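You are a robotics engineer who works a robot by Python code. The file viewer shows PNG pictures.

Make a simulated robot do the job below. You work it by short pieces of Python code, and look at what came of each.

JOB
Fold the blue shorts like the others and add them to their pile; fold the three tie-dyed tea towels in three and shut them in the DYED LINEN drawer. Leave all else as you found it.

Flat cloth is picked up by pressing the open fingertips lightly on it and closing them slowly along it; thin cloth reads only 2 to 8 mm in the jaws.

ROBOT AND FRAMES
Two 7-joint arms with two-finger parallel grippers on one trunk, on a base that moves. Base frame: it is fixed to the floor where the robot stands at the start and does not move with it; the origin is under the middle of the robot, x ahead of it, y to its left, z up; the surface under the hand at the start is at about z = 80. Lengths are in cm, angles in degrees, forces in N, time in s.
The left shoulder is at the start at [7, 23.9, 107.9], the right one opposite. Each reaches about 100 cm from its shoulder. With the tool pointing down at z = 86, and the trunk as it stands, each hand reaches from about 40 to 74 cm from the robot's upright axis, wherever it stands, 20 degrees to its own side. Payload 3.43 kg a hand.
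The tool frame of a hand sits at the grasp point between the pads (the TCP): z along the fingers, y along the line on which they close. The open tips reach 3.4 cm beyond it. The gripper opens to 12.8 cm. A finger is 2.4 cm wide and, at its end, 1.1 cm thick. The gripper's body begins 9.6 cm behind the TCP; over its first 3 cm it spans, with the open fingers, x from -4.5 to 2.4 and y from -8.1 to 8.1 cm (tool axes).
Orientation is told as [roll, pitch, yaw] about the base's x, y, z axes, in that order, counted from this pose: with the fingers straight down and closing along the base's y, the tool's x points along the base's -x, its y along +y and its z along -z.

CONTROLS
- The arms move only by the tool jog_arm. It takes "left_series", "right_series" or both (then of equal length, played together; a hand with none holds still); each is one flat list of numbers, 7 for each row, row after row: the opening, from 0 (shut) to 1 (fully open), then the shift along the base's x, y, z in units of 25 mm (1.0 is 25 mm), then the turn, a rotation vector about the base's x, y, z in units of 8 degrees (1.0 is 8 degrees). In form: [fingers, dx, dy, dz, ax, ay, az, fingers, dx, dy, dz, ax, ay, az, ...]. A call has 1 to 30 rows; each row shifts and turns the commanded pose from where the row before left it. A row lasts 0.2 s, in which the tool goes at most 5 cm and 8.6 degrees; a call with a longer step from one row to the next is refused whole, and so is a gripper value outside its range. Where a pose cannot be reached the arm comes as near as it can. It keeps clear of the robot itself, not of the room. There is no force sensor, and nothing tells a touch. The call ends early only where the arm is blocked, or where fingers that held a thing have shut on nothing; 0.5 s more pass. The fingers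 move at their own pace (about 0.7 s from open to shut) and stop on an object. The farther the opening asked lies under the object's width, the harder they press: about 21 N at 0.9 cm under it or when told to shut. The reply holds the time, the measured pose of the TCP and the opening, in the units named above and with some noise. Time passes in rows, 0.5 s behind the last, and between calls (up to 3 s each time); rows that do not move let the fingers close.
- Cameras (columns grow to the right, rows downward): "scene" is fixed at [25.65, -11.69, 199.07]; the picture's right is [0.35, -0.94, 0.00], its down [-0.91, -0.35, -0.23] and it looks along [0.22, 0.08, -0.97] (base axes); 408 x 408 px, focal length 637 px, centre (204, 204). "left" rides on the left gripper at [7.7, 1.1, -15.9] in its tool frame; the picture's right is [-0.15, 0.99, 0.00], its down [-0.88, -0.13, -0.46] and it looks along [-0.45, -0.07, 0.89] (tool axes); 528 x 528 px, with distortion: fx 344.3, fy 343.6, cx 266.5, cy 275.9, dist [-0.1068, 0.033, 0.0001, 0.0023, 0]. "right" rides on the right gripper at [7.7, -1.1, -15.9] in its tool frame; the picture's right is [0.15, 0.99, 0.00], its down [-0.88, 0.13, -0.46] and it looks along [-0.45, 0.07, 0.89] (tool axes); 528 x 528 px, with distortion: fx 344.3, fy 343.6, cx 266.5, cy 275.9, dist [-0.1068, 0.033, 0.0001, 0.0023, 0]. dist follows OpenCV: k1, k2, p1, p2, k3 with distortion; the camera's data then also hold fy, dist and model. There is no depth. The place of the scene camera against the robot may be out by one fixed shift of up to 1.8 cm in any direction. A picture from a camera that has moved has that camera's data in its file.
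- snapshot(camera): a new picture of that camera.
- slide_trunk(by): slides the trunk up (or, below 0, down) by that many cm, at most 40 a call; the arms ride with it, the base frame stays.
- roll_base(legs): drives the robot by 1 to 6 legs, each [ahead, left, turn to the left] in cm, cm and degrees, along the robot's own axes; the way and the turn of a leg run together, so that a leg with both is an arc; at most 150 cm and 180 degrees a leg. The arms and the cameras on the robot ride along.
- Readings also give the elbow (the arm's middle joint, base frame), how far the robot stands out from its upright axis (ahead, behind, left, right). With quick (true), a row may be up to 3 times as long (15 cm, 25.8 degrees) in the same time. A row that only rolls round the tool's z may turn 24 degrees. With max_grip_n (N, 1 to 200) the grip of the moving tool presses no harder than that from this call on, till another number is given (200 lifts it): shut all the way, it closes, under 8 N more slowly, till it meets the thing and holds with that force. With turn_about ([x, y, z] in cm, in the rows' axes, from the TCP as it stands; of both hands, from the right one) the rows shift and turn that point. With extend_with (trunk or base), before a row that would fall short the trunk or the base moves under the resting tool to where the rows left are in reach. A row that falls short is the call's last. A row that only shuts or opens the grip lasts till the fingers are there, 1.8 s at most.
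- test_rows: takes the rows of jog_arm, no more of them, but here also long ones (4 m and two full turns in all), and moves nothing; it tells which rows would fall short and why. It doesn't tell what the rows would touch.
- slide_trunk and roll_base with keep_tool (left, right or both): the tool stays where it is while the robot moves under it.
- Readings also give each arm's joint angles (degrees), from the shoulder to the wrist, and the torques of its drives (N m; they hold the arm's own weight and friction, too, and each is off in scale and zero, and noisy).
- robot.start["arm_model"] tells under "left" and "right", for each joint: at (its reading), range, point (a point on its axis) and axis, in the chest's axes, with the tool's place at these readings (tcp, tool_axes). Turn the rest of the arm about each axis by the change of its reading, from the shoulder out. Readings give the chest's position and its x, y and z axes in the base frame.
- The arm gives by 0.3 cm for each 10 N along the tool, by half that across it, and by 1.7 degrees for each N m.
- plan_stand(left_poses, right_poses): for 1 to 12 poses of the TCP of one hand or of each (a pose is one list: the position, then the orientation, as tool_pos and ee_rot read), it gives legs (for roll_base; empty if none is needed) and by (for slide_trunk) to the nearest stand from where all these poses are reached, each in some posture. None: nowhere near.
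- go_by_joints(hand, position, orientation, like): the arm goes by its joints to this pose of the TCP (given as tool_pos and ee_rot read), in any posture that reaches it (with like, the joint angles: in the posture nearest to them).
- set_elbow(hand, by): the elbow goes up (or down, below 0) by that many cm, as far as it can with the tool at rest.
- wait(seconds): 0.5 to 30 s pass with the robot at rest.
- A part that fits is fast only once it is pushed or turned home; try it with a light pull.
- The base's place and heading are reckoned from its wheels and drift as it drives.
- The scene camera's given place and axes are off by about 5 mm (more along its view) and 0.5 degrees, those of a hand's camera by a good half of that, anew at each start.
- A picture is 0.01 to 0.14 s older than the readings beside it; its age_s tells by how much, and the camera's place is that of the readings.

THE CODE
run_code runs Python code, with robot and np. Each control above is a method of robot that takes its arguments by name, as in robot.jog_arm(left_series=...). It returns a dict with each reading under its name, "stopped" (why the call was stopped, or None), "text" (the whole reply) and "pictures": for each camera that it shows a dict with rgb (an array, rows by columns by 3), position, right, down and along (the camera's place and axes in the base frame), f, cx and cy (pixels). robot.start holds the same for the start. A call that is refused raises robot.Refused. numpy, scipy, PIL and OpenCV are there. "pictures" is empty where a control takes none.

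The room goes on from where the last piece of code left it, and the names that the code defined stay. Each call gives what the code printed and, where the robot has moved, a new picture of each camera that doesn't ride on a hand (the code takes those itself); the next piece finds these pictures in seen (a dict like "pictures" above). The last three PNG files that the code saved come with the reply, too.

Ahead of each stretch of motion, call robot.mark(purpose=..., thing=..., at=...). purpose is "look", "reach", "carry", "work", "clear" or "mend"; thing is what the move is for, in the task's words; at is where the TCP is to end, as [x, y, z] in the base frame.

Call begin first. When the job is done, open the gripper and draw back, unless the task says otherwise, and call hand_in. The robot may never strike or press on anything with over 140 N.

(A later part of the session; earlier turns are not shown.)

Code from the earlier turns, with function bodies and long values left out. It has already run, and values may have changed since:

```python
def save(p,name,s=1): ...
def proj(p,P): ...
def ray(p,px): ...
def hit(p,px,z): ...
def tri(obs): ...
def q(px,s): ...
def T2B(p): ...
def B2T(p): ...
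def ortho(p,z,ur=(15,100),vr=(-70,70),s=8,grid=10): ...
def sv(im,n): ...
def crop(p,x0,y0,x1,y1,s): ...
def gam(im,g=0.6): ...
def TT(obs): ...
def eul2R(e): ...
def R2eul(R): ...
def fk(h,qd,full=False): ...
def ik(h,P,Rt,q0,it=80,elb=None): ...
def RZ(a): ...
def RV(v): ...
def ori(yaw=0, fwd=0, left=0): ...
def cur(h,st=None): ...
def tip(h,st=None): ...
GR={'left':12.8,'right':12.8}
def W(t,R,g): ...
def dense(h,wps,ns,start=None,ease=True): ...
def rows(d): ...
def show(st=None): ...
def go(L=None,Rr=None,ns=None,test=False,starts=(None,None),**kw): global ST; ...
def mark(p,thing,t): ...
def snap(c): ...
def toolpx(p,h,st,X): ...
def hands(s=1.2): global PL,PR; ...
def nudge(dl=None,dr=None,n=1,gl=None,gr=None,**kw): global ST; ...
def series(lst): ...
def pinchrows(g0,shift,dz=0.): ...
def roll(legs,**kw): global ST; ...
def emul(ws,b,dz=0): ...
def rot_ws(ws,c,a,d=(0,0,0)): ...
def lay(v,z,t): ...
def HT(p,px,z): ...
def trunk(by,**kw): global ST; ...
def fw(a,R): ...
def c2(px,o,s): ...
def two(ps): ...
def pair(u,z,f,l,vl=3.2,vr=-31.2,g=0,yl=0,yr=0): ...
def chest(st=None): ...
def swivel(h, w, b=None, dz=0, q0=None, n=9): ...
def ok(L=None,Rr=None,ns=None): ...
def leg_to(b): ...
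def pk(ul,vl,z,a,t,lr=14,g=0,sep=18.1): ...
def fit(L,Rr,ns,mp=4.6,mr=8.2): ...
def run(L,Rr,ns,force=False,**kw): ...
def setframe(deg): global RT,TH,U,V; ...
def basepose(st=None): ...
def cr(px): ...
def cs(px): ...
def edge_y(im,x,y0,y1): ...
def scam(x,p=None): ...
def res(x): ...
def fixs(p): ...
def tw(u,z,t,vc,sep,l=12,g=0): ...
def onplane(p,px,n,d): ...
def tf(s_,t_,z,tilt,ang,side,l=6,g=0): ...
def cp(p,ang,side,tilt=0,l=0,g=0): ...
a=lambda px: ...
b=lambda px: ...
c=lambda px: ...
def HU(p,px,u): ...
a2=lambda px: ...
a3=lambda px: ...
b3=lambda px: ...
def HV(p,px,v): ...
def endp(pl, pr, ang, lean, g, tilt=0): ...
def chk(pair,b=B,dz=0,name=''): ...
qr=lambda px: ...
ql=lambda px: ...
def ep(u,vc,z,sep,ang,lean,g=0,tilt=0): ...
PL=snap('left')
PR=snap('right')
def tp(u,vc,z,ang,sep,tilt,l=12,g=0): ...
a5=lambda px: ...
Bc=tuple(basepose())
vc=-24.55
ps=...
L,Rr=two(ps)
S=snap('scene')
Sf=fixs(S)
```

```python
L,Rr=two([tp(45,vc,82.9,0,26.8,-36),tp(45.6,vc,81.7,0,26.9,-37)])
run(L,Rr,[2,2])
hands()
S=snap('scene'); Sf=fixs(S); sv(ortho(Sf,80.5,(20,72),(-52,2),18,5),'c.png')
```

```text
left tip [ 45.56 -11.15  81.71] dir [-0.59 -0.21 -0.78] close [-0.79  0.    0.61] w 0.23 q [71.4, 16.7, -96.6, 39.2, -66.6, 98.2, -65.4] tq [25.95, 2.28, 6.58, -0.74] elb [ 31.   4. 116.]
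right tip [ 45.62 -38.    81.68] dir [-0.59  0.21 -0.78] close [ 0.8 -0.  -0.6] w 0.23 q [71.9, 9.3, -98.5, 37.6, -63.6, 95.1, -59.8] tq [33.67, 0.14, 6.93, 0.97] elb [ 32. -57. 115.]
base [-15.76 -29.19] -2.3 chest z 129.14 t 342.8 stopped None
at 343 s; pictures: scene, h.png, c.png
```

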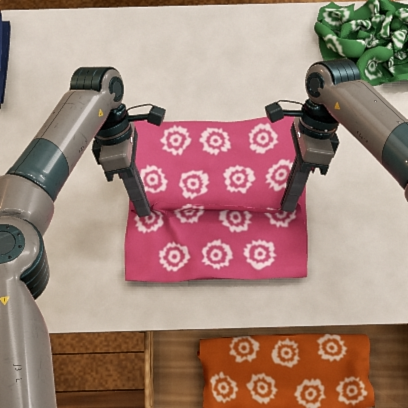

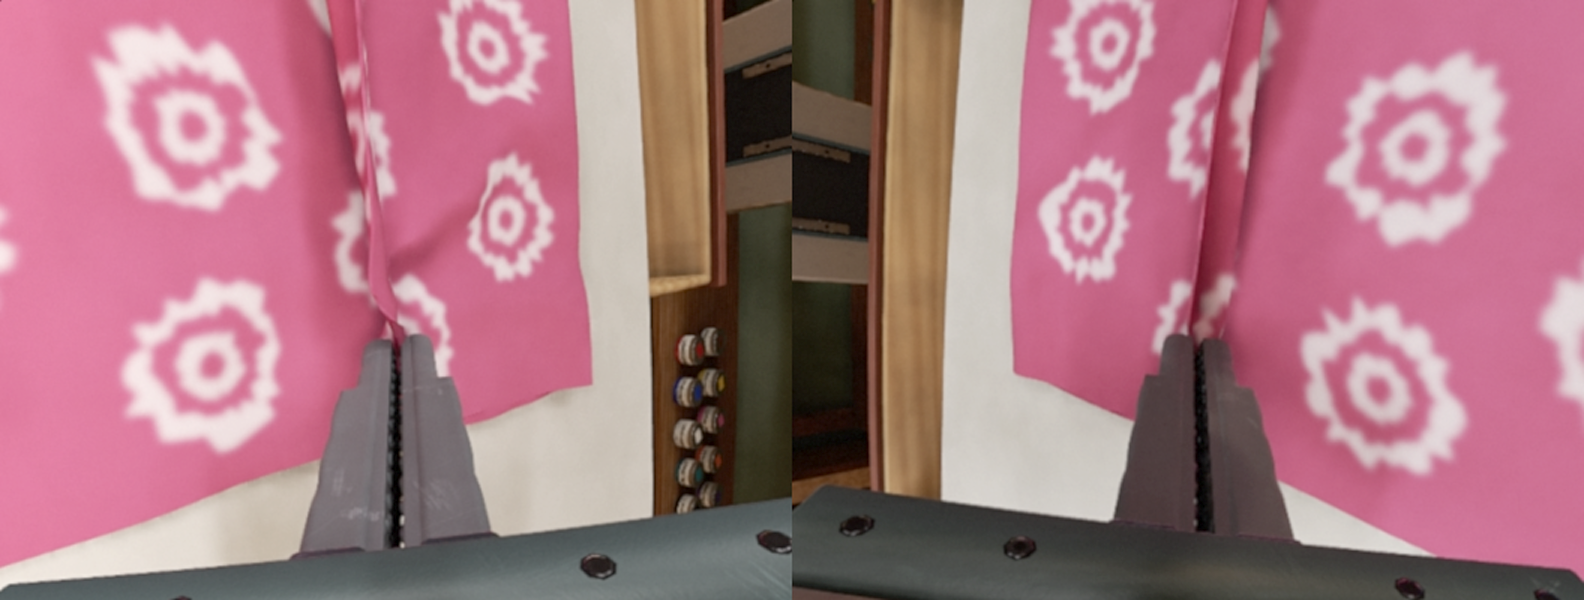

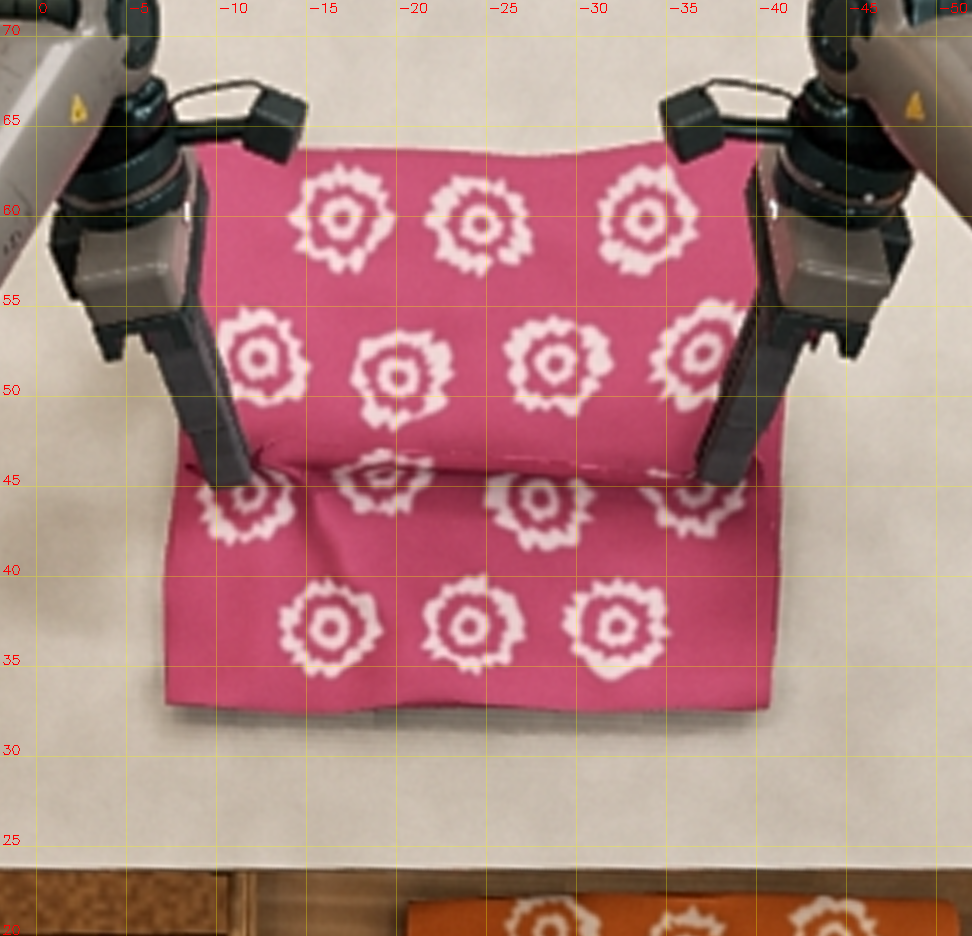

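```python
mark('reach','pink tea towel',[63,-10.5,80])
L,Rr=two([tp(45.8,vc,82.3,0,26.9,-36,12,2.6),tp(48.5,vc,83.6,0,27.4,-31,11,3),tp(54,vc,86,0,28.4,-19,8,3.5),tp(61,vc-.2,85,0,29,-3,4,3.7)])
run(L,Rr,[3,3,3,4])
hands()
S=snap('scene'); Sf=fixs(S); sv(ortho(Sf,80.5,(20,72),(-52,2),18,5),'c.png')
```

```text
left tip [ 60.98 -10.18  85.12] dir [-0.05 -0.07 -1.  ] close [-1.    0.    0.05] w 3.64 q [80.0, 18.7, -99.1, 49.4, -84.4, 74.8, -60.4] tq [26.43, 0.49, 8.19, -1.5] elb [ 32.   6. 122.]
right tip [ 60.92 -39.24  85.02] dir [-0.05  0.07 -1.  ] close [ 1.   -0.   -0.05] w 3.64 q [81.7, 10.2, -104.9, 46.0, -79.6, 72.5, -55.1] tq [35.33, -0.68, 7.64, -0.9] elb [ 34. -58. 122.]
base [-15.76 -29.19] -2.3 chest z 129.18 t 346.0 stopped None
at 346 s; pictures: scene, h.png, c.png
```

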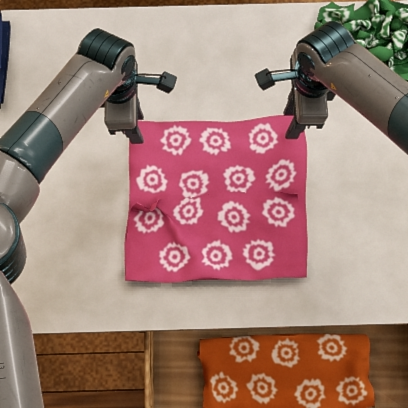

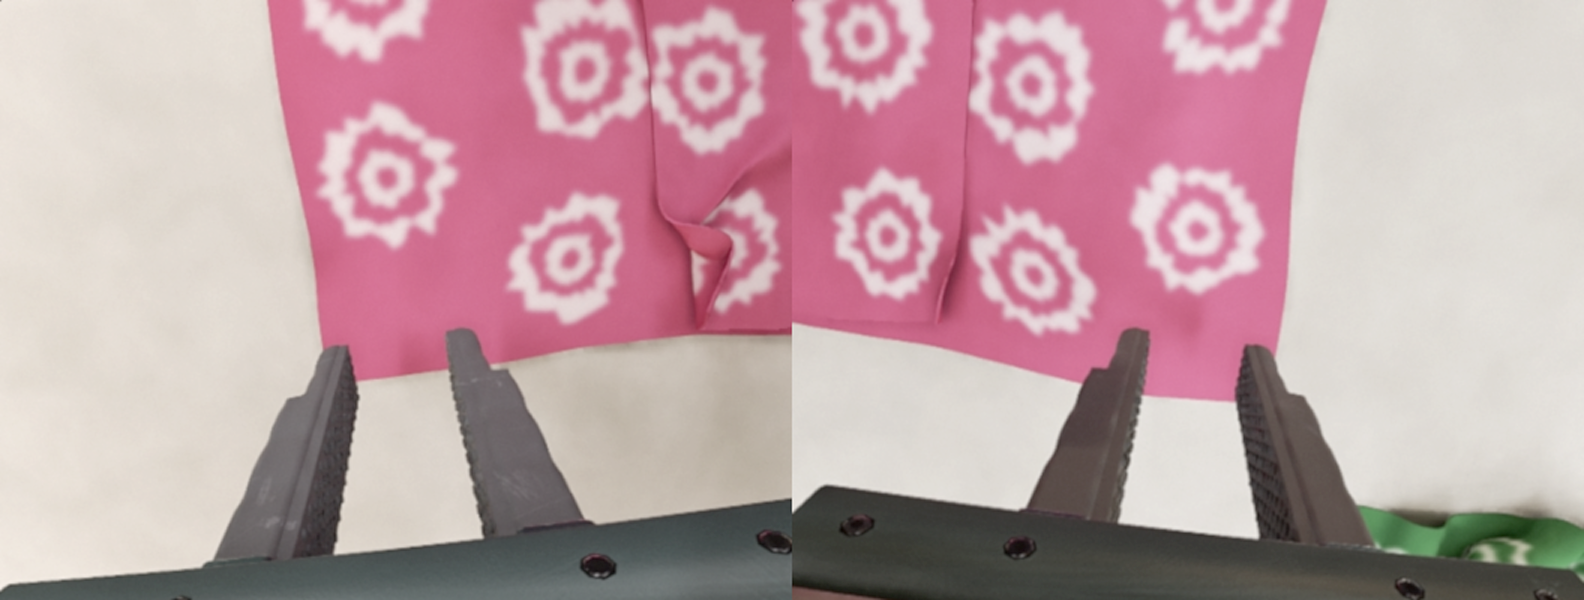

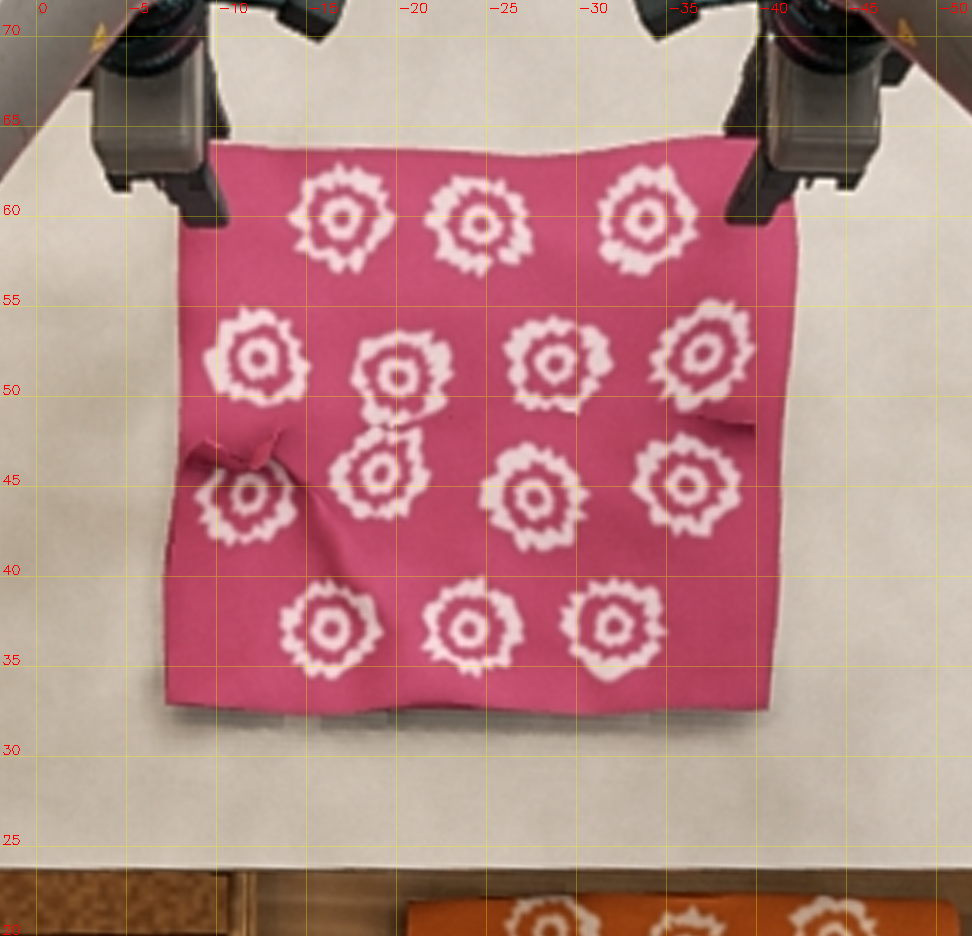

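```python
print([HT(PL,ql(p),80.35) for p in[(322,340),(313,250),(360,381),(445,370),(655,180)]])
print([HT(PR,qr(p),80.35) for p in[(1281,340),(1291,230),(1236,401),(1145,396),(967,150)]])
```

```text
[array([ 64.5, -10.7,  80.4]), array([ 64. , -14.9,  80.4]), array([63. , -8.3, 80.4]), array([58.8, -8.2, 80.4]), array([ 48.1, -15.7,  80.4])]
[array([ 65. , -38.6,  80.4]), array([ 64.4, -33.5,  80.4]), array([ 63.4, -42.1,  80.4]), array([ 58.8, -42.5,  80.4]), array([ 49.4, -32.1,  80.4])]
at 346 s; pictures: none, as the robot has not moved
```

```python
pl=np.array([63.35,-10.5,79.95]); pr=np.array([63.85,-39.9,79.95])
L=[cp(pl+[-.2,0,1.5],0,1,1,2,3.7),cp(pl,0,1,1,2,3.7)]; Rr=[cp(pr+[-.2,0,1.5],0,-1,1,2,3.7),cp(pr,0,-1,1,2,3.7)]
if run(L,Rr,[3,2]):
    ST=robot.jog_arm(left_series=series(pinchrows(3.7,[-1.45,0,0])),right_series=series(pinchrows(3.7,[-1.45,0,0]))); GR.update(left=0,right=0); show()
hands()
```

```text
left tip [ 63.35 -10.56  80.25] dir [ 0.02 -0.04 -1.  ] close [-1.   -0.   -0.02] w 3.62 q [76.0, 13.4, -99.9, 39.2, -87.2, 69.1, -63.9] tq [23.21, 1.48, 4.94, -0.99] elb [ 32.   2. 118.]
right tip [ 63.93 -39.91  80.18] dir [ 0.01  0.03 -1.  ] close [ 1.   -0.    0.01] w 3.64 q [76.5, 3.3, -105.2, 29.3, -81.3, 68.7, -63.7] tq [30.49, -1.15, 4.99, -1.48] elb [ 33. -52. 118.]
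base [-15.75 -29.18] -2.3 chest z 129.2 t 347.7 stopped None
left tip [ 62.05 -10.57  80.23] dir [ 0.02 -0.04 -1.  ] close [-1.   -0.   -0.02] w 0.61 q [76.4, 16.5, -100.7, 46.5, -88.5, 68.3, -59.4] tq [21.56, 2.64, 5.69, -1.37] elb [ 32.   4. 119.]
right tip [ 62.48 -39.86  80.17] dir [ 0.02  0.04 -1.  ] close [1.   0.   0.02] w 0.0 q [77.8, 7.8, -106.5, 40.7, -83.1, 66.6, -56.6] tq [31.46, -1.34, 5.42, 0.1] elb [ 33. -56. 119.]
base [-15.75 -29.19] -2.3 chest z 129.18 t 349.4 stopped None
at 350 s; pictures: scene, h.png
```

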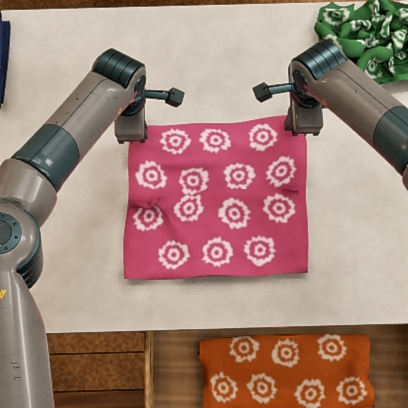

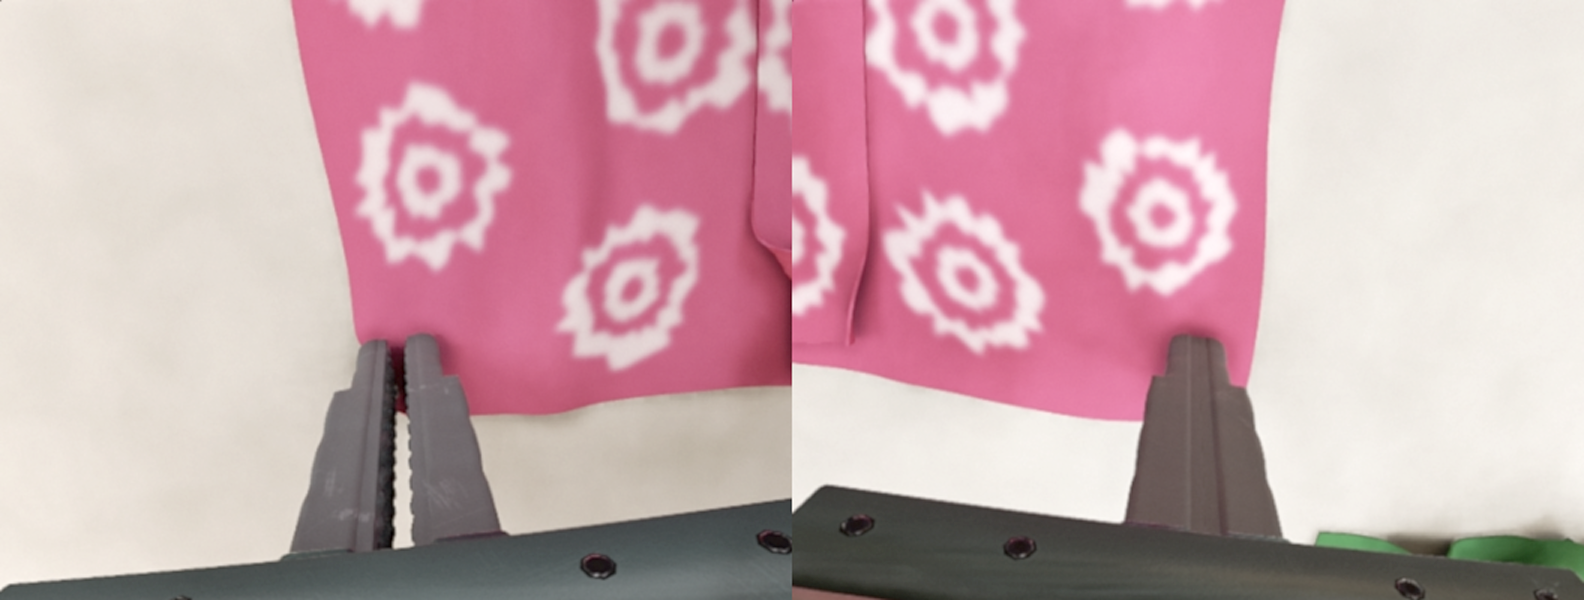

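```python
mark('mend','pink tea towel',[63,-10.5,80])
L=[cp([62.3,-10.55,80.6],0,1,0,2,1.6),cp([62.9,-10.5,81.3],0,1,-4,3,4.0)]; Rr=[cp([62.6,-39.8,80.8],0,-1,0,2,1.6),cp([63.1,-39.6,81.3],0,-1,-4,3,4.0)]
run(L,Rr,[2,3])
hands()
```

```text
left tip [ 62.68 -10.45  80.99] dir [-0.07 -0.05 -1.  ] close [-1.    0.    0.07] w 3.98 q [75.8, 10.1, -98.2, 30.2, -83.6, 75.1, -70.6] tq [27.89, 1.41, 5.4, -1.61] elb [ 33.  -1. 118.]
right tip [ 63.27 -39.58  80.9 ] dir [-0.07  0.05 -1.  ] close [ 1.    0.   -0.07] w 4.0 q [74.6, -3.8, -97.6, 11.7, -82.8, 76.3, -74.8] tq [35.74, -2.36, 4.16, 0.05] elb [ 33. -47. 118.]
base [-15.76 -29.19] -2.3 chest z 129.24 t 352.3 stopped None
at 352 s; pictures: scene, h.png
```

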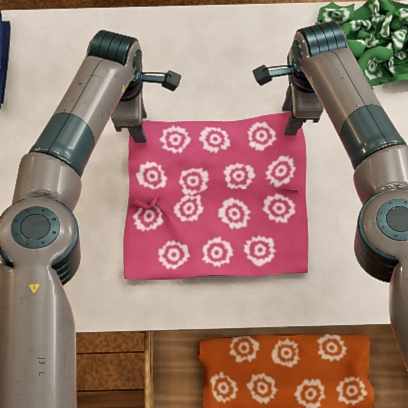

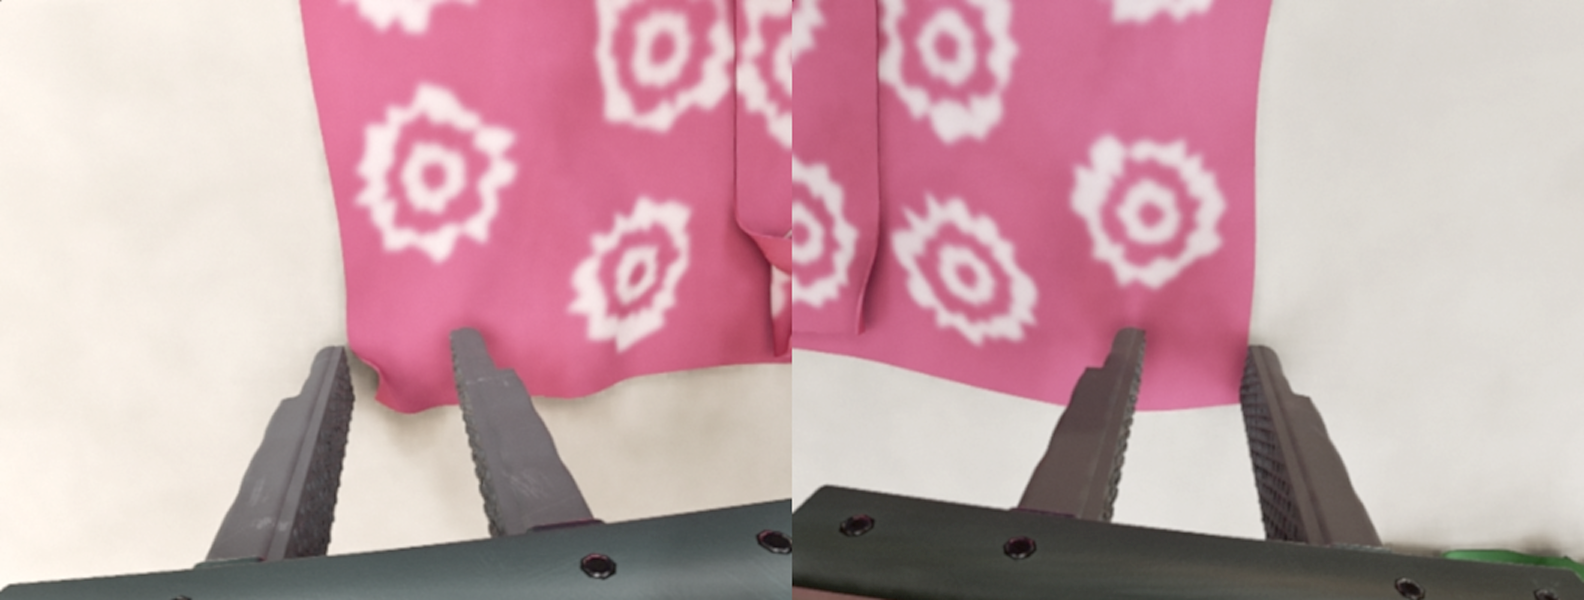

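```python
print([HT(PL,ql(p),80.35) for p in[(346,330),(350,350),(378,400),(410,411)]])
print([HT(PR,qr(p),80.35) for p in[(1248,340),(1253,280),(1238,405),(1150,410)]])
for u,t,l in((63.3,-4,3),(63.3,-3,6),(63.3,-3,10),(63.8,-3,8)):
    chk((None,cp([u,-39.8,79.9],0,-1,t,l)),Bc,name=f'{u} {t} {l}')
sv(gam(crop(PR,240,170,380,320,6),.7),'a.png')
```

```text
[array([ 64.5, -12.2,  80.4]), array([ 64.5, -11.3,  80.4]), array([63.8, -9. , 80.4]), array([62.5, -8.2, 80.4])]
[array([ 65.3, -38.2,  80.4]), array([ 65. , -35.8,  80.4]), array([ 65.4, -41. ,  80.4]), array([ 61.8, -41.9,  80.4])]
63.3 -4 3 r [74, -4, -101, 10, -79, 74, -76] e=0.5
63.3 -3 6 r [74, -3, -99, 10, -78, 74, -78] e=0.1
63.3 -3 10 r [73, 0, -98, 13, -76, 73, -78] e=0.0
63.8 -3 8 r [73, -3, -98, 10, -77, 73, -79] e=0.4
at 352 s; pictures: a.png
```

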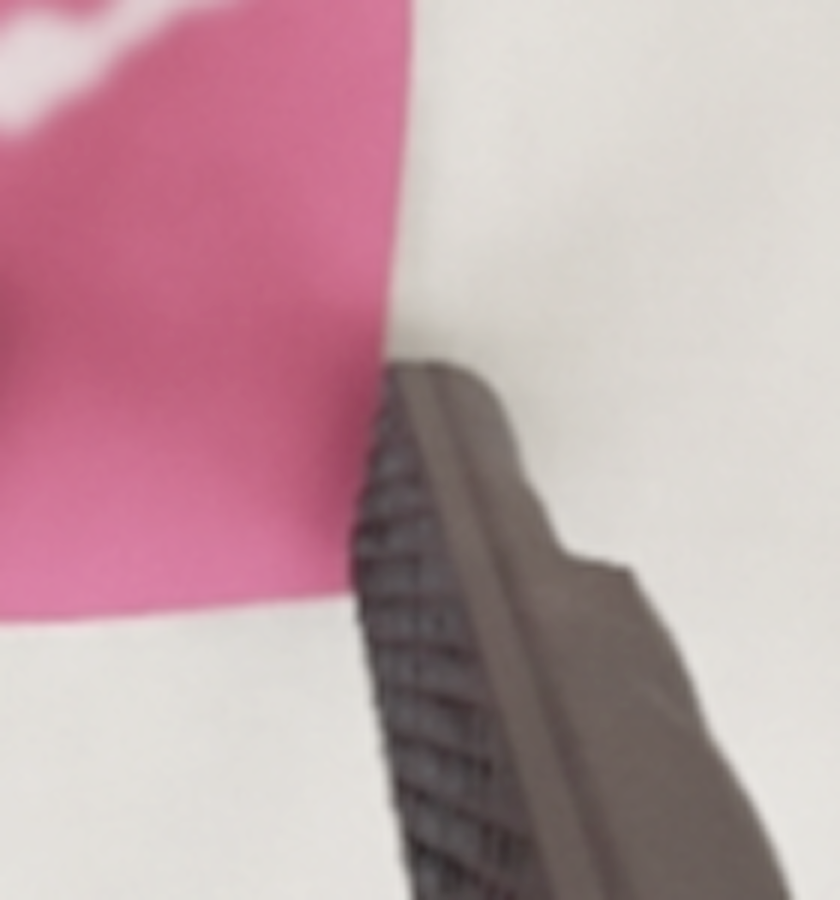

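```python
trunk(-10,keep_tool='both')
pl=np.array([63.3,-10.9,79.95]); pr=np.array([64.25,-39.6,79.95])
L=[cp(pl+[0,0,.8],0,1,-4,1.5,3.9),cp(pl,0,1,-4,1.5,3.9)]; Rr=[cp(pr+[0,0,.8],0,-1,-4,1.5,3.9),cp(pr,0,-1,-4,1.5,3.9)]
if run(L,Rr,[2,2]):
    ST=robot.jog_arm(left_series=series(pinchrows(3.9,[-1.6,0,0])),right_series=series(pinchrows(3.9,[-1.6,0,0]))); GR.update(left=0,right=0); show()
hands()
```

```text
left tip [ 62.64 -10.42  81.06] dir [-0.07 -0.05 -1.  ] close [-1.    0.    0.07] w 3.98 q [85.0, 16.0, -100.3, 44.4, -80.5, 80.4, -62.7] tq [27.53, 0.97, 6.75, -2.37] elb [ 33.   4. 115.]
right tip [ 62.95 -39.63  81.12] dir [-0.07  0.05 -1.  ] close [ 1.    0.   -0.07] w 4.0 q [85.8, 7.8, -103.8, 39.6, -76.9, 79.1, -59.2] tq [35.46, -1.7, 7.28, -1.32] elb [ 34. -56. 115.]
base [-15.76 -29.19] -2.3 chest z 119.16 t 354.4 stopped None
left tip [ 63.24 -10.89  80.26] dir [-0.07 -0.03 -1.  ] close [-1.   -0.    0.07] w 3.98 q [84.1, 13.0, -100.8, 39.5, -81.2, 80.6, -64.3] tq [23.76, -0.41, 5.2, -1.89] elb [ 34.   1. 114.]
right tip [ 64.34 -39.61  80.19] dir [-0.06  0.02 -1.  ] close [ 1.   -0.   -0.06] w 3.94 q [83.8, 1.8, -104.1, 26.5, -77.2, 80.8, -65.7] tq [31.7, -1.28, 4.12, -0.93] elb [ 34. -51. 114.]
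base [-15.76 -29.19] -2.3 chest z 119.2 t 355.5 stopped None
left tip [ 61.68 -10.94  80.17] dir [-0.07 -0.02 -1.  ] close [-1.   -0.    0.07] w 0.85 q [84.8, 16.5, -101.4, 48.2, -82.2, 79.4, -59.1] tq [24.22, 1.33, 6.32, -1.93] elb [ 33.   4. 115.]
right tip [ 62.61 -39.62  80.1 ] dir [-0.07  0.02 -1.  ] close [ 1.    0.   -0.07] w 0.85 q [85.1, 6.7, -104.7, 38.8, -78.0, 79.2, -58.8] tq [31.68, -1.15, 6.66, -0.94] elb [ 34. -55. 115.]
base [-15.76 -29.19] -2.3 chest z 119.17 t 357.2 stopped None
at 357 s; pictures: scene, h.png
```

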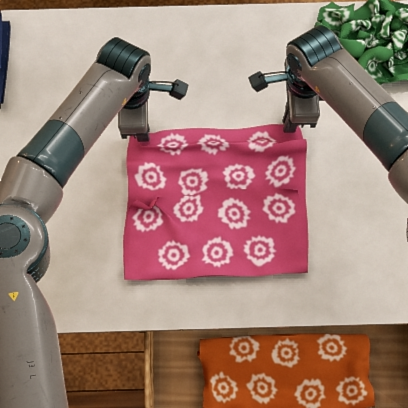

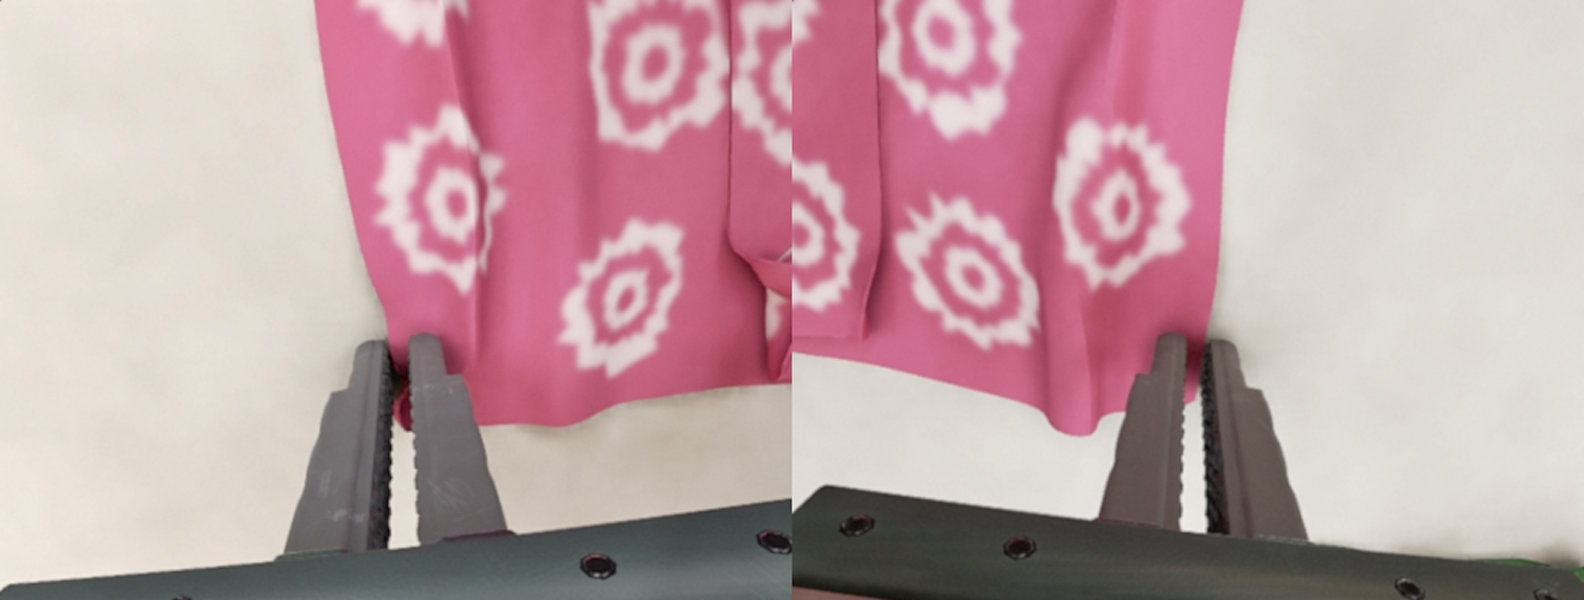

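```python
sv(gam(crop(PL,210,180,340,320,7),.6),'a.png'); sv(gam(crop(PR,190,180,320,320,7),.6),'b.png'); print(ST['left_gripper_width'],ST['right_gripper_width'])
```

```text
0.85 0.85
at 357 s; pictures: a.png, b.png
```

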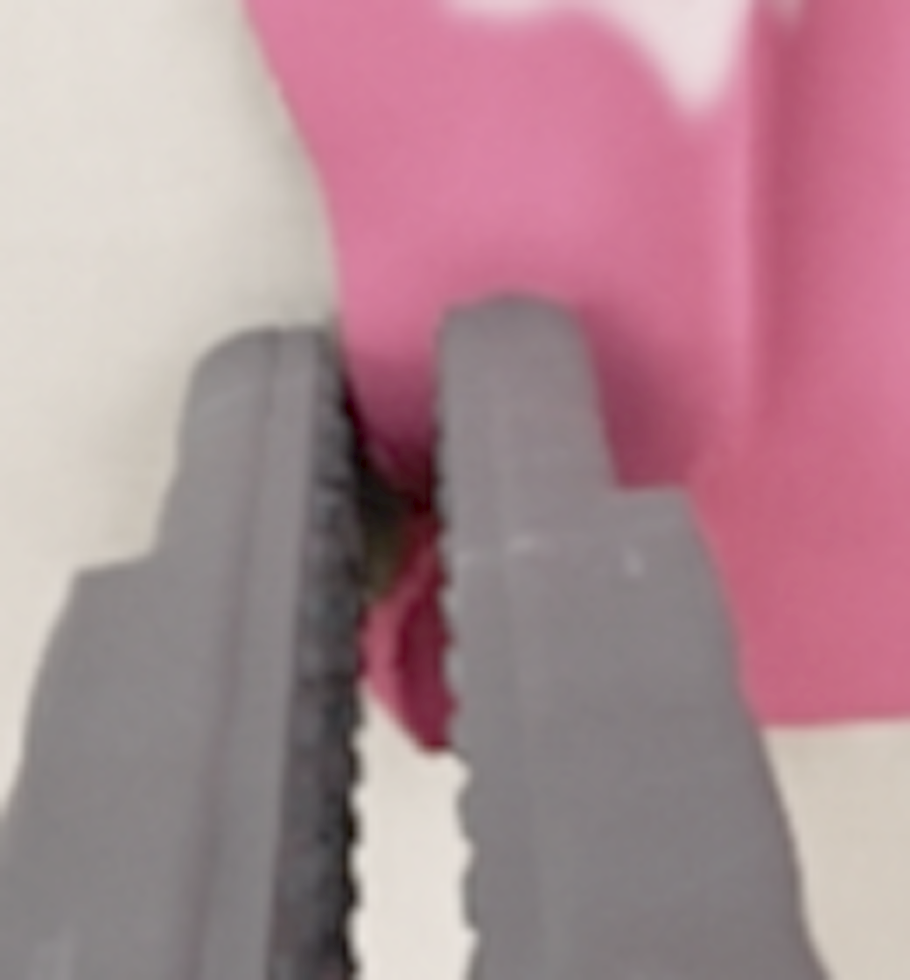

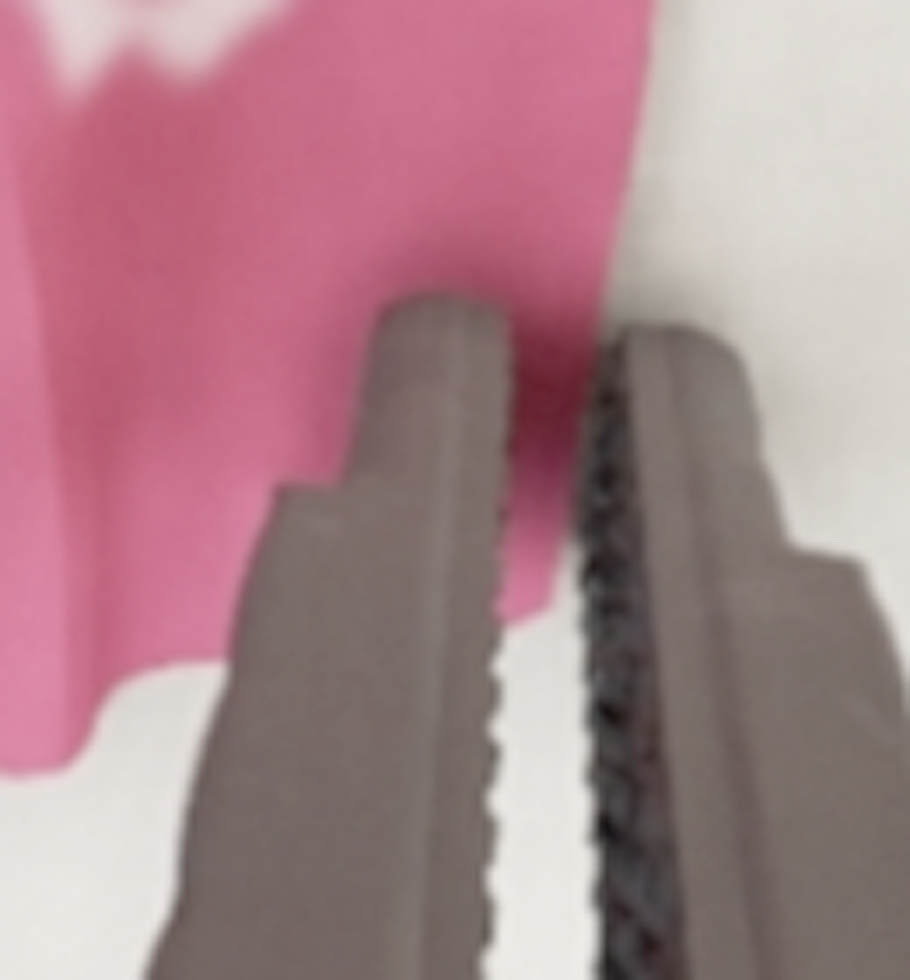

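```python
L=[cp([61.5,-10.9,81.0],0,1,-3,1.5,1.8),cp([61.3,-10.9,82.6],0,1,-2,1.5,5)]; Rr=[cp([62.4,-39.6,81.0],0,-1,-3,1.5,1.8),cp([62.2,-39.6,82.6],0,-1,-2,1.5,5)]
run(L,Rr,[2,3])
hands()
```

```text
left tip [ 61.39 -10.88  82.19] dir [-0.04 -0.03 -1.  ] close [-1.   -0.    0.04] w 5.02 q [86.7, 19.1, -101.1, 54.0, -82.7, 79.1, -56.1] tq [27.05, 0.56, 8.3, -2.28] elb [ 33.   6. 116.]
right tip [ 62.21 -39.62  82.36] dir [-0.04  0.03 -1.  ] close [ 1.    0.   -0.04] w 5.02 q [87.7, 10.5, -104.6, 47.8, -78.8, 77.8, -53.8] tq [34.82, -2.23, 8.12, -1.96] elb [ 34. -58. 117.]
base [-15.76 -29.19] -2.3 chest z 119.17 t 359.4 stopped None
at 359 s; pictures: scene, h.png
```

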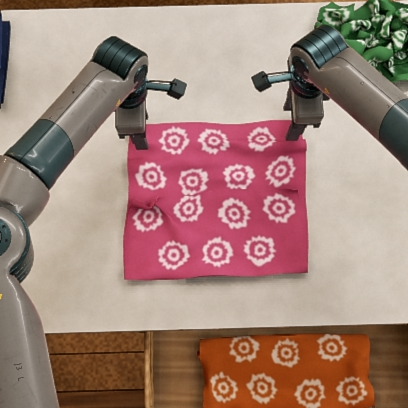

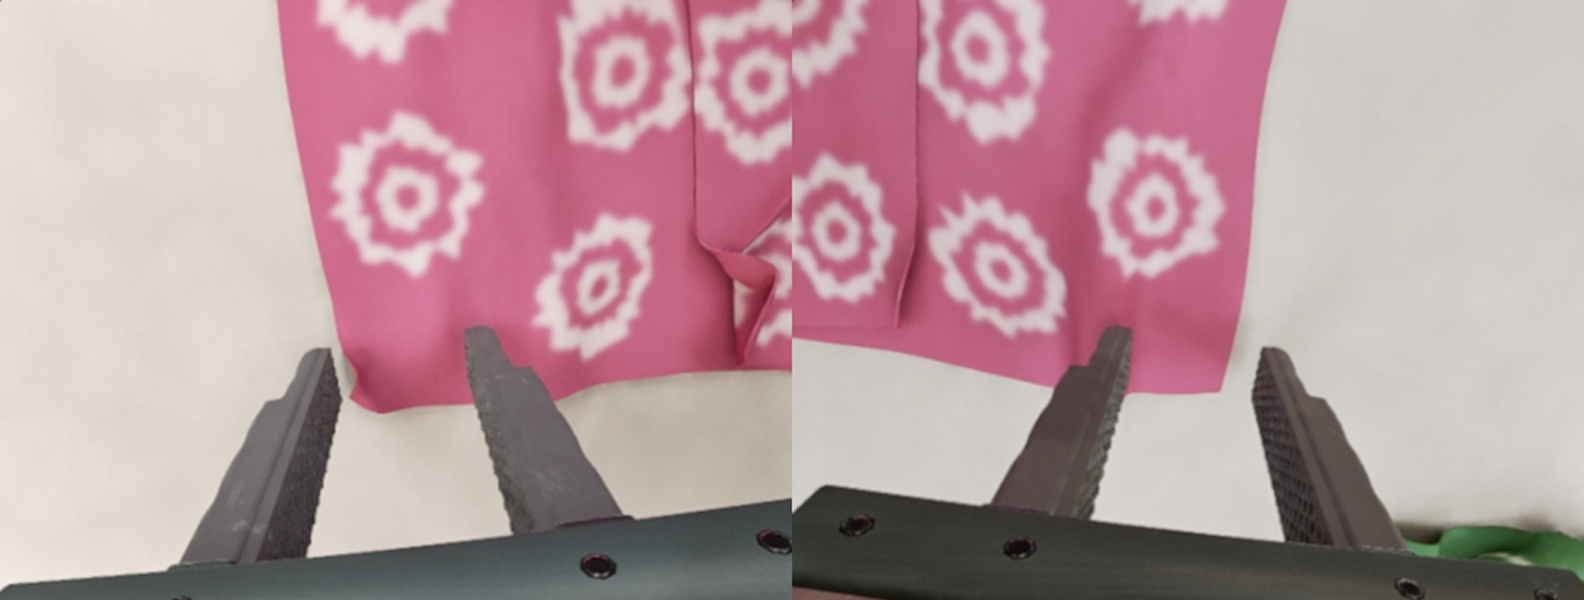

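```python
print([HT(PL,ql(p),80.35) for p in[(336,330),(345,357),(351,398),(385,412)]])
print([HT(PR,qr(p),80.35) for p in[(1238,340),(1247,270),(1221,391),(1140,391),(1075,350)]])
```

```text
[array([ 63.8, -12.3,  80.4]), array([ 63.7, -11.1,  80.4]), array([63.8, -9.1, 80.4]), array([62.4, -8.2, 80.4])]
[array([ 64. , -38.7,  80.4]), array([ 63.8, -35.7,  80.4]), array([ 63.7, -41.2,  80.4]), array([ 60.1, -41.8,  80.4]), array([ 57. , -40.3,  80.4])]
at 359 s; pictures: none, as the robot has not moved
```

```python
pl=np.array([62.05,-10.8,79.87]); pr=np.array([62.25,-39.3,79.87])
L=[cp(pl+[0,0,.9],0,1,-1.5,1,4.6),cp(pl,0,1,-1.5,1,4.6)]; Rr=[cp(pr+[0,0,.9],0,-1,-1.5,1,4.6),cp(pr,0,-1,-1.5,1,4.6)]
if run(L,Rr,[2,2]):
    ST=robot.jog_arm(left_series=series(pinchrows(4.6,[-1.8,0,0])),right_series=series(pinchrows(4.6,[-1.8,0,0]))); GR.update(left=0,right=0); show()
hands()
```

```text
left tip [ 62.04 -10.82  80.14] dir [-0.02 -0.02 -1.  ] close [-1.   -0.    0.02] w 4.72 q [85.0, 17.8, -101.6, 51.3, -83.9, 77.1, -57.0] tq [25.29, 0.94, 7.12, -1.95] elb [ 33.   5. 115.]
right tip [ 62.21 -39.28  80.17] dir [-0.02  0.02 -1.  ] close [ 1.   -0.   -0.02] w 4.59 q [86.1, 9.5, -105.5, 47.2, -80.4, 75.8, -52.7] tq [30.9, -2.73, 6.5, -1.0] elb [ 34. -57. 116.]
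base [-15.76 -29.19] -2.3 chest z 119.19 t 360.5 stopped None
left tip [ 60.29 -10.84  80.18] dir [-0.02 -0.01 -1.  ] close [-1.    0.    0.02] w 0.29 q [85.6, 20.5, -102.2, 58.3, -85.0, 76.6, -52.8] tq [23.71, 1.54, 6.61, -1.51] elb [ 32.   7. 115.]
right tip [ 60.47 -39.33  80.13] dir [-0.02  0.01 -1.  ] close [ 1.   -0.01 -0.02] w 0.29 q [87.0, 12.4, -106.2, 55.0, -81.7, 74.5, -47.6] tq [30.96, -1.31, 7.8, -0.8] elb [ 34. -59. 116.]
base [-15.75 -29.19] -2.3 chest z 119.17 t 362.4 stopped None
at 362 s; pictures: scene, h.png
```

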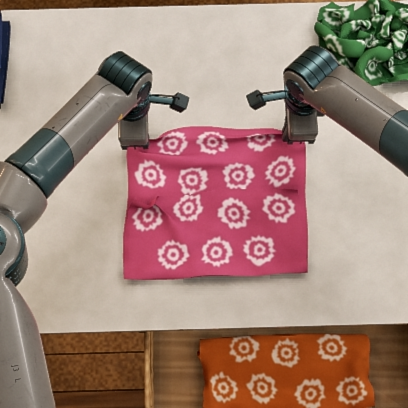

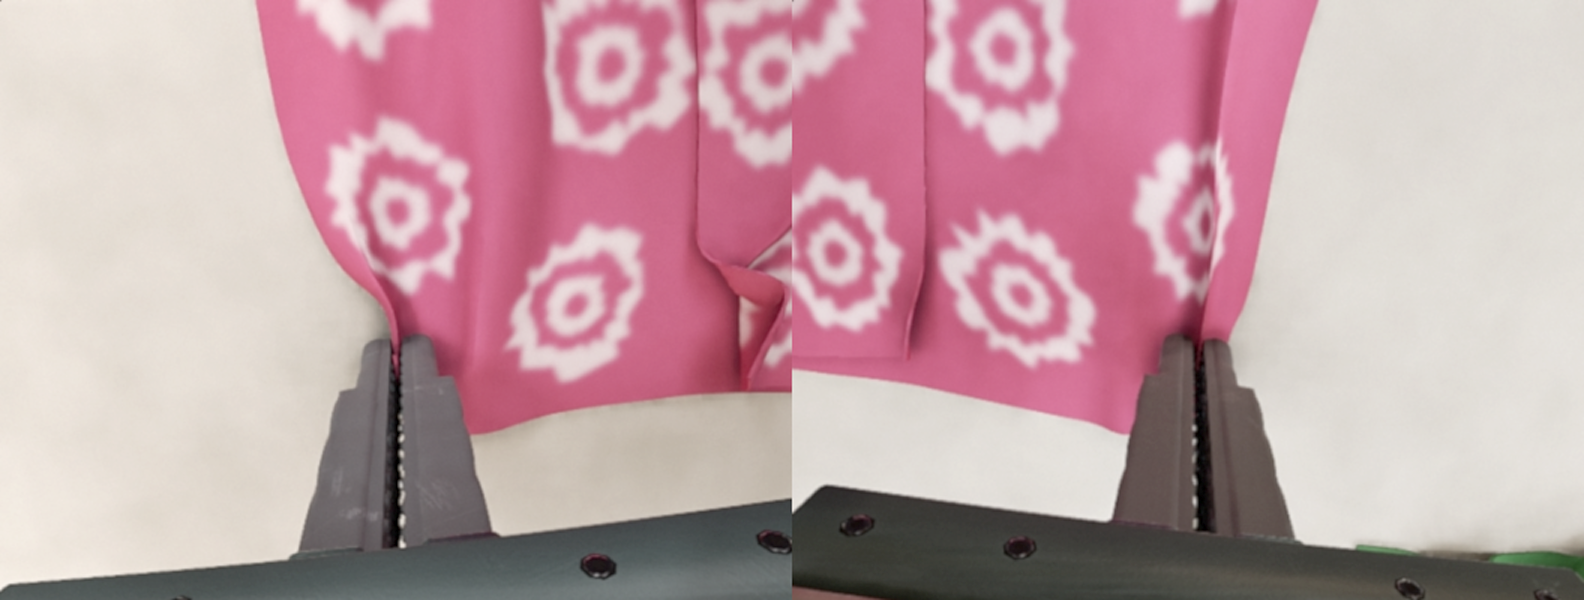

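```python
vc=-25.0
mark('work','pink tea towel',[38,-10.5,82.3])
ps=[tp(59.3,vc,84,0,28.7,4,4),tp(55,vc,88.6,.5,28.9,14,8),tp(48,vc+.2,89.8,1.2,29,25,11),tp(42,vc+.4,86.8,1.8,29,34,12),tp(38.8,vc+.5,83,2,29,38,12)]
L,Rr=two(ps)
run(L,Rr,[3,3,3,3,3])
hands()
S=snap('scene'); Sf=fixs(S); sv(ortho(Sf,81,(20,62),(-52,2),18,5),'c.png')
```

```text
left tip [38.31 -9.97 82.68] dir [ 0.61 -0.19 -0.77] close [-0.79 -0.03 -0.61] w 0.27 q [75.6, 54.4, -105.7, 139.3, -156.8, 69.6, 7.5] tq [12.93, 3.7, 7.89, 1.73] elb [ 18.  28. 112.]
right tip [ 39.34 -38.92  82.75] dir [ 0.59  0.23 -0.77] close [0.79 0.03 0.61] w 0.29 q [83.1, 38.6, -113.1, 135.8, -155.1, 72.6, 17.3] tq [22.32, -0.8, 8.79, 2.98] elb [ 27. -77. 114.]
base [-15.76 -29.19] -2.3 chest z 119.11 t 366.7 stopped None
at 367 s; pictures: scene, h.png, c.png
```

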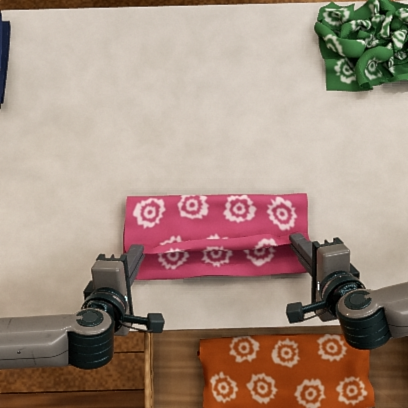

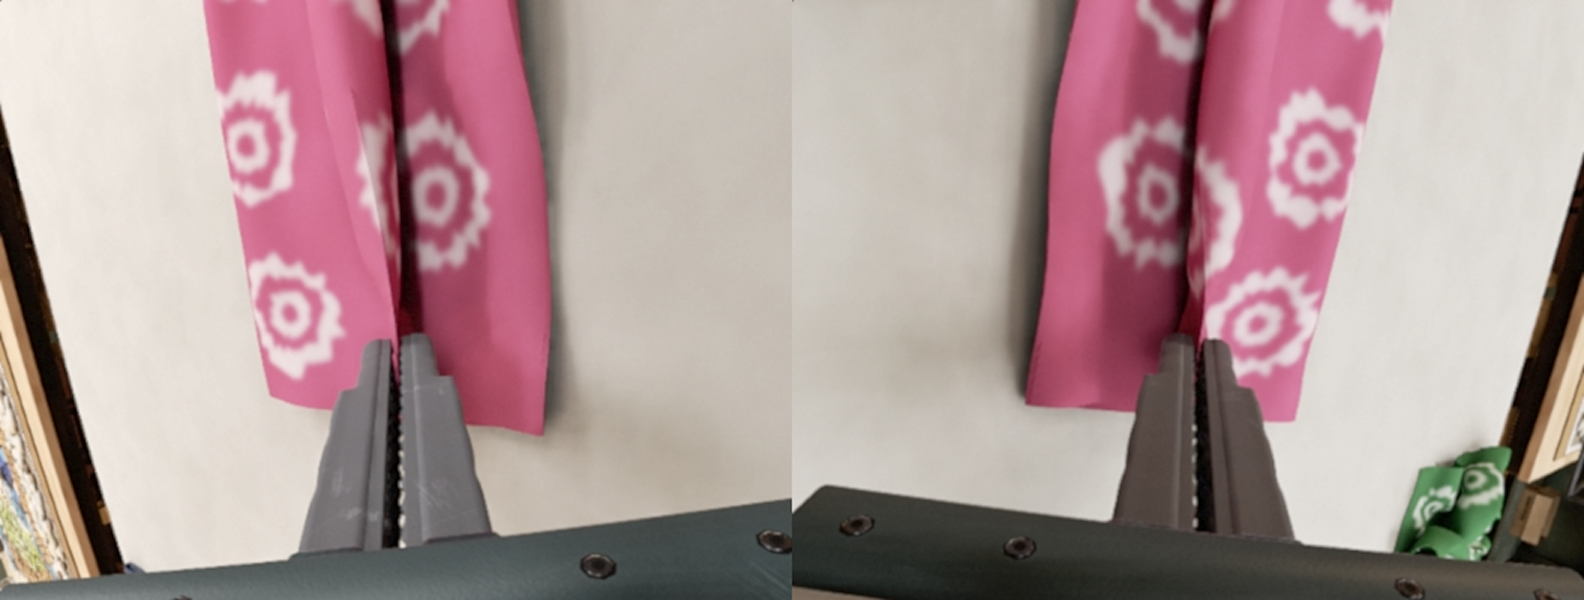

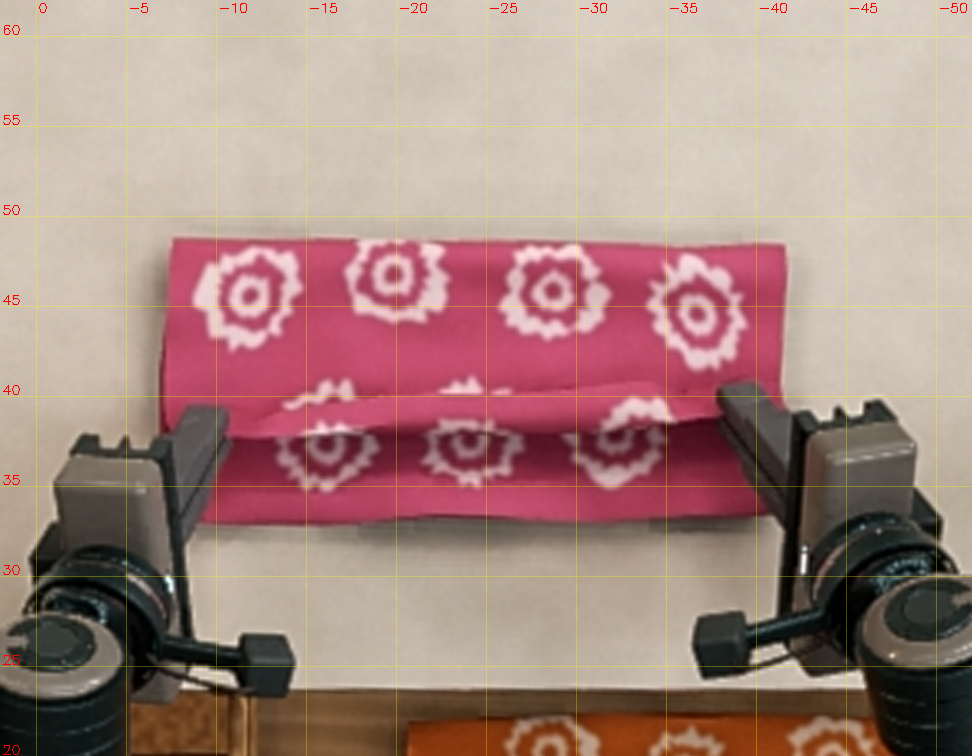

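```python
mark('reach','pink tea towel',[40.8,-9.5,80.2])
ps=[tp(38.4,vc+.5,83.4,2,29,37,12,2.6),tp(36,vc+.5,85,2,29.4,30,11,3.2),tp(35.5,vc+.5,88,1,30,20,9,4.5)]
L,Rr=two(ps)
L+= [W([39.5,-9.5,89],fw(5,ori(40,0,-7)),6.4),W([40.8,-9.5,88],ori(0,0,-6),6.4)]; Rr+=[W([39.5,-39.2,89],fw(5,ori(-40,0,7)),6.4),W([40.8,-39.2,88],ori(0,0,6),6.4)]
run(L[:3],Rr[:3],[3,3,2])
hands()
S=snap('scene'); Sf=fixs(S); sv(ortho(Sf,81,(20,62),(-52,2),18,5),'c.png')
```

```text
left tip [35.2  -9.54 88.01] dir [ 0.34 -0.15 -0.93] close [-0.94 -0.02 -0.34] w 4.46 q [90.1, 53.5, -102.4, 137.9, -119.4, 71.8, -1.1] tq [14.49, 0.04, 8.72, -0.11] elb [ 19.  27. 119.]
right tip [ 35.74 -39.54  87.97] dir [ 0.34  0.17 -0.93] close [0.94 0.01 0.34] w 4.46 q [94.5, 37.9, -107.4, 135.1, -120.1, 71.2, 11.3] tq [25.32, -3.0, 9.31, 2.07] elb [ 27. -77. 121.]
base [-15.76 -29.19] -2.3 chest z 119.21 t 369.8 stopped None
at 370 s; pictures: scene, h.png, c.png
```

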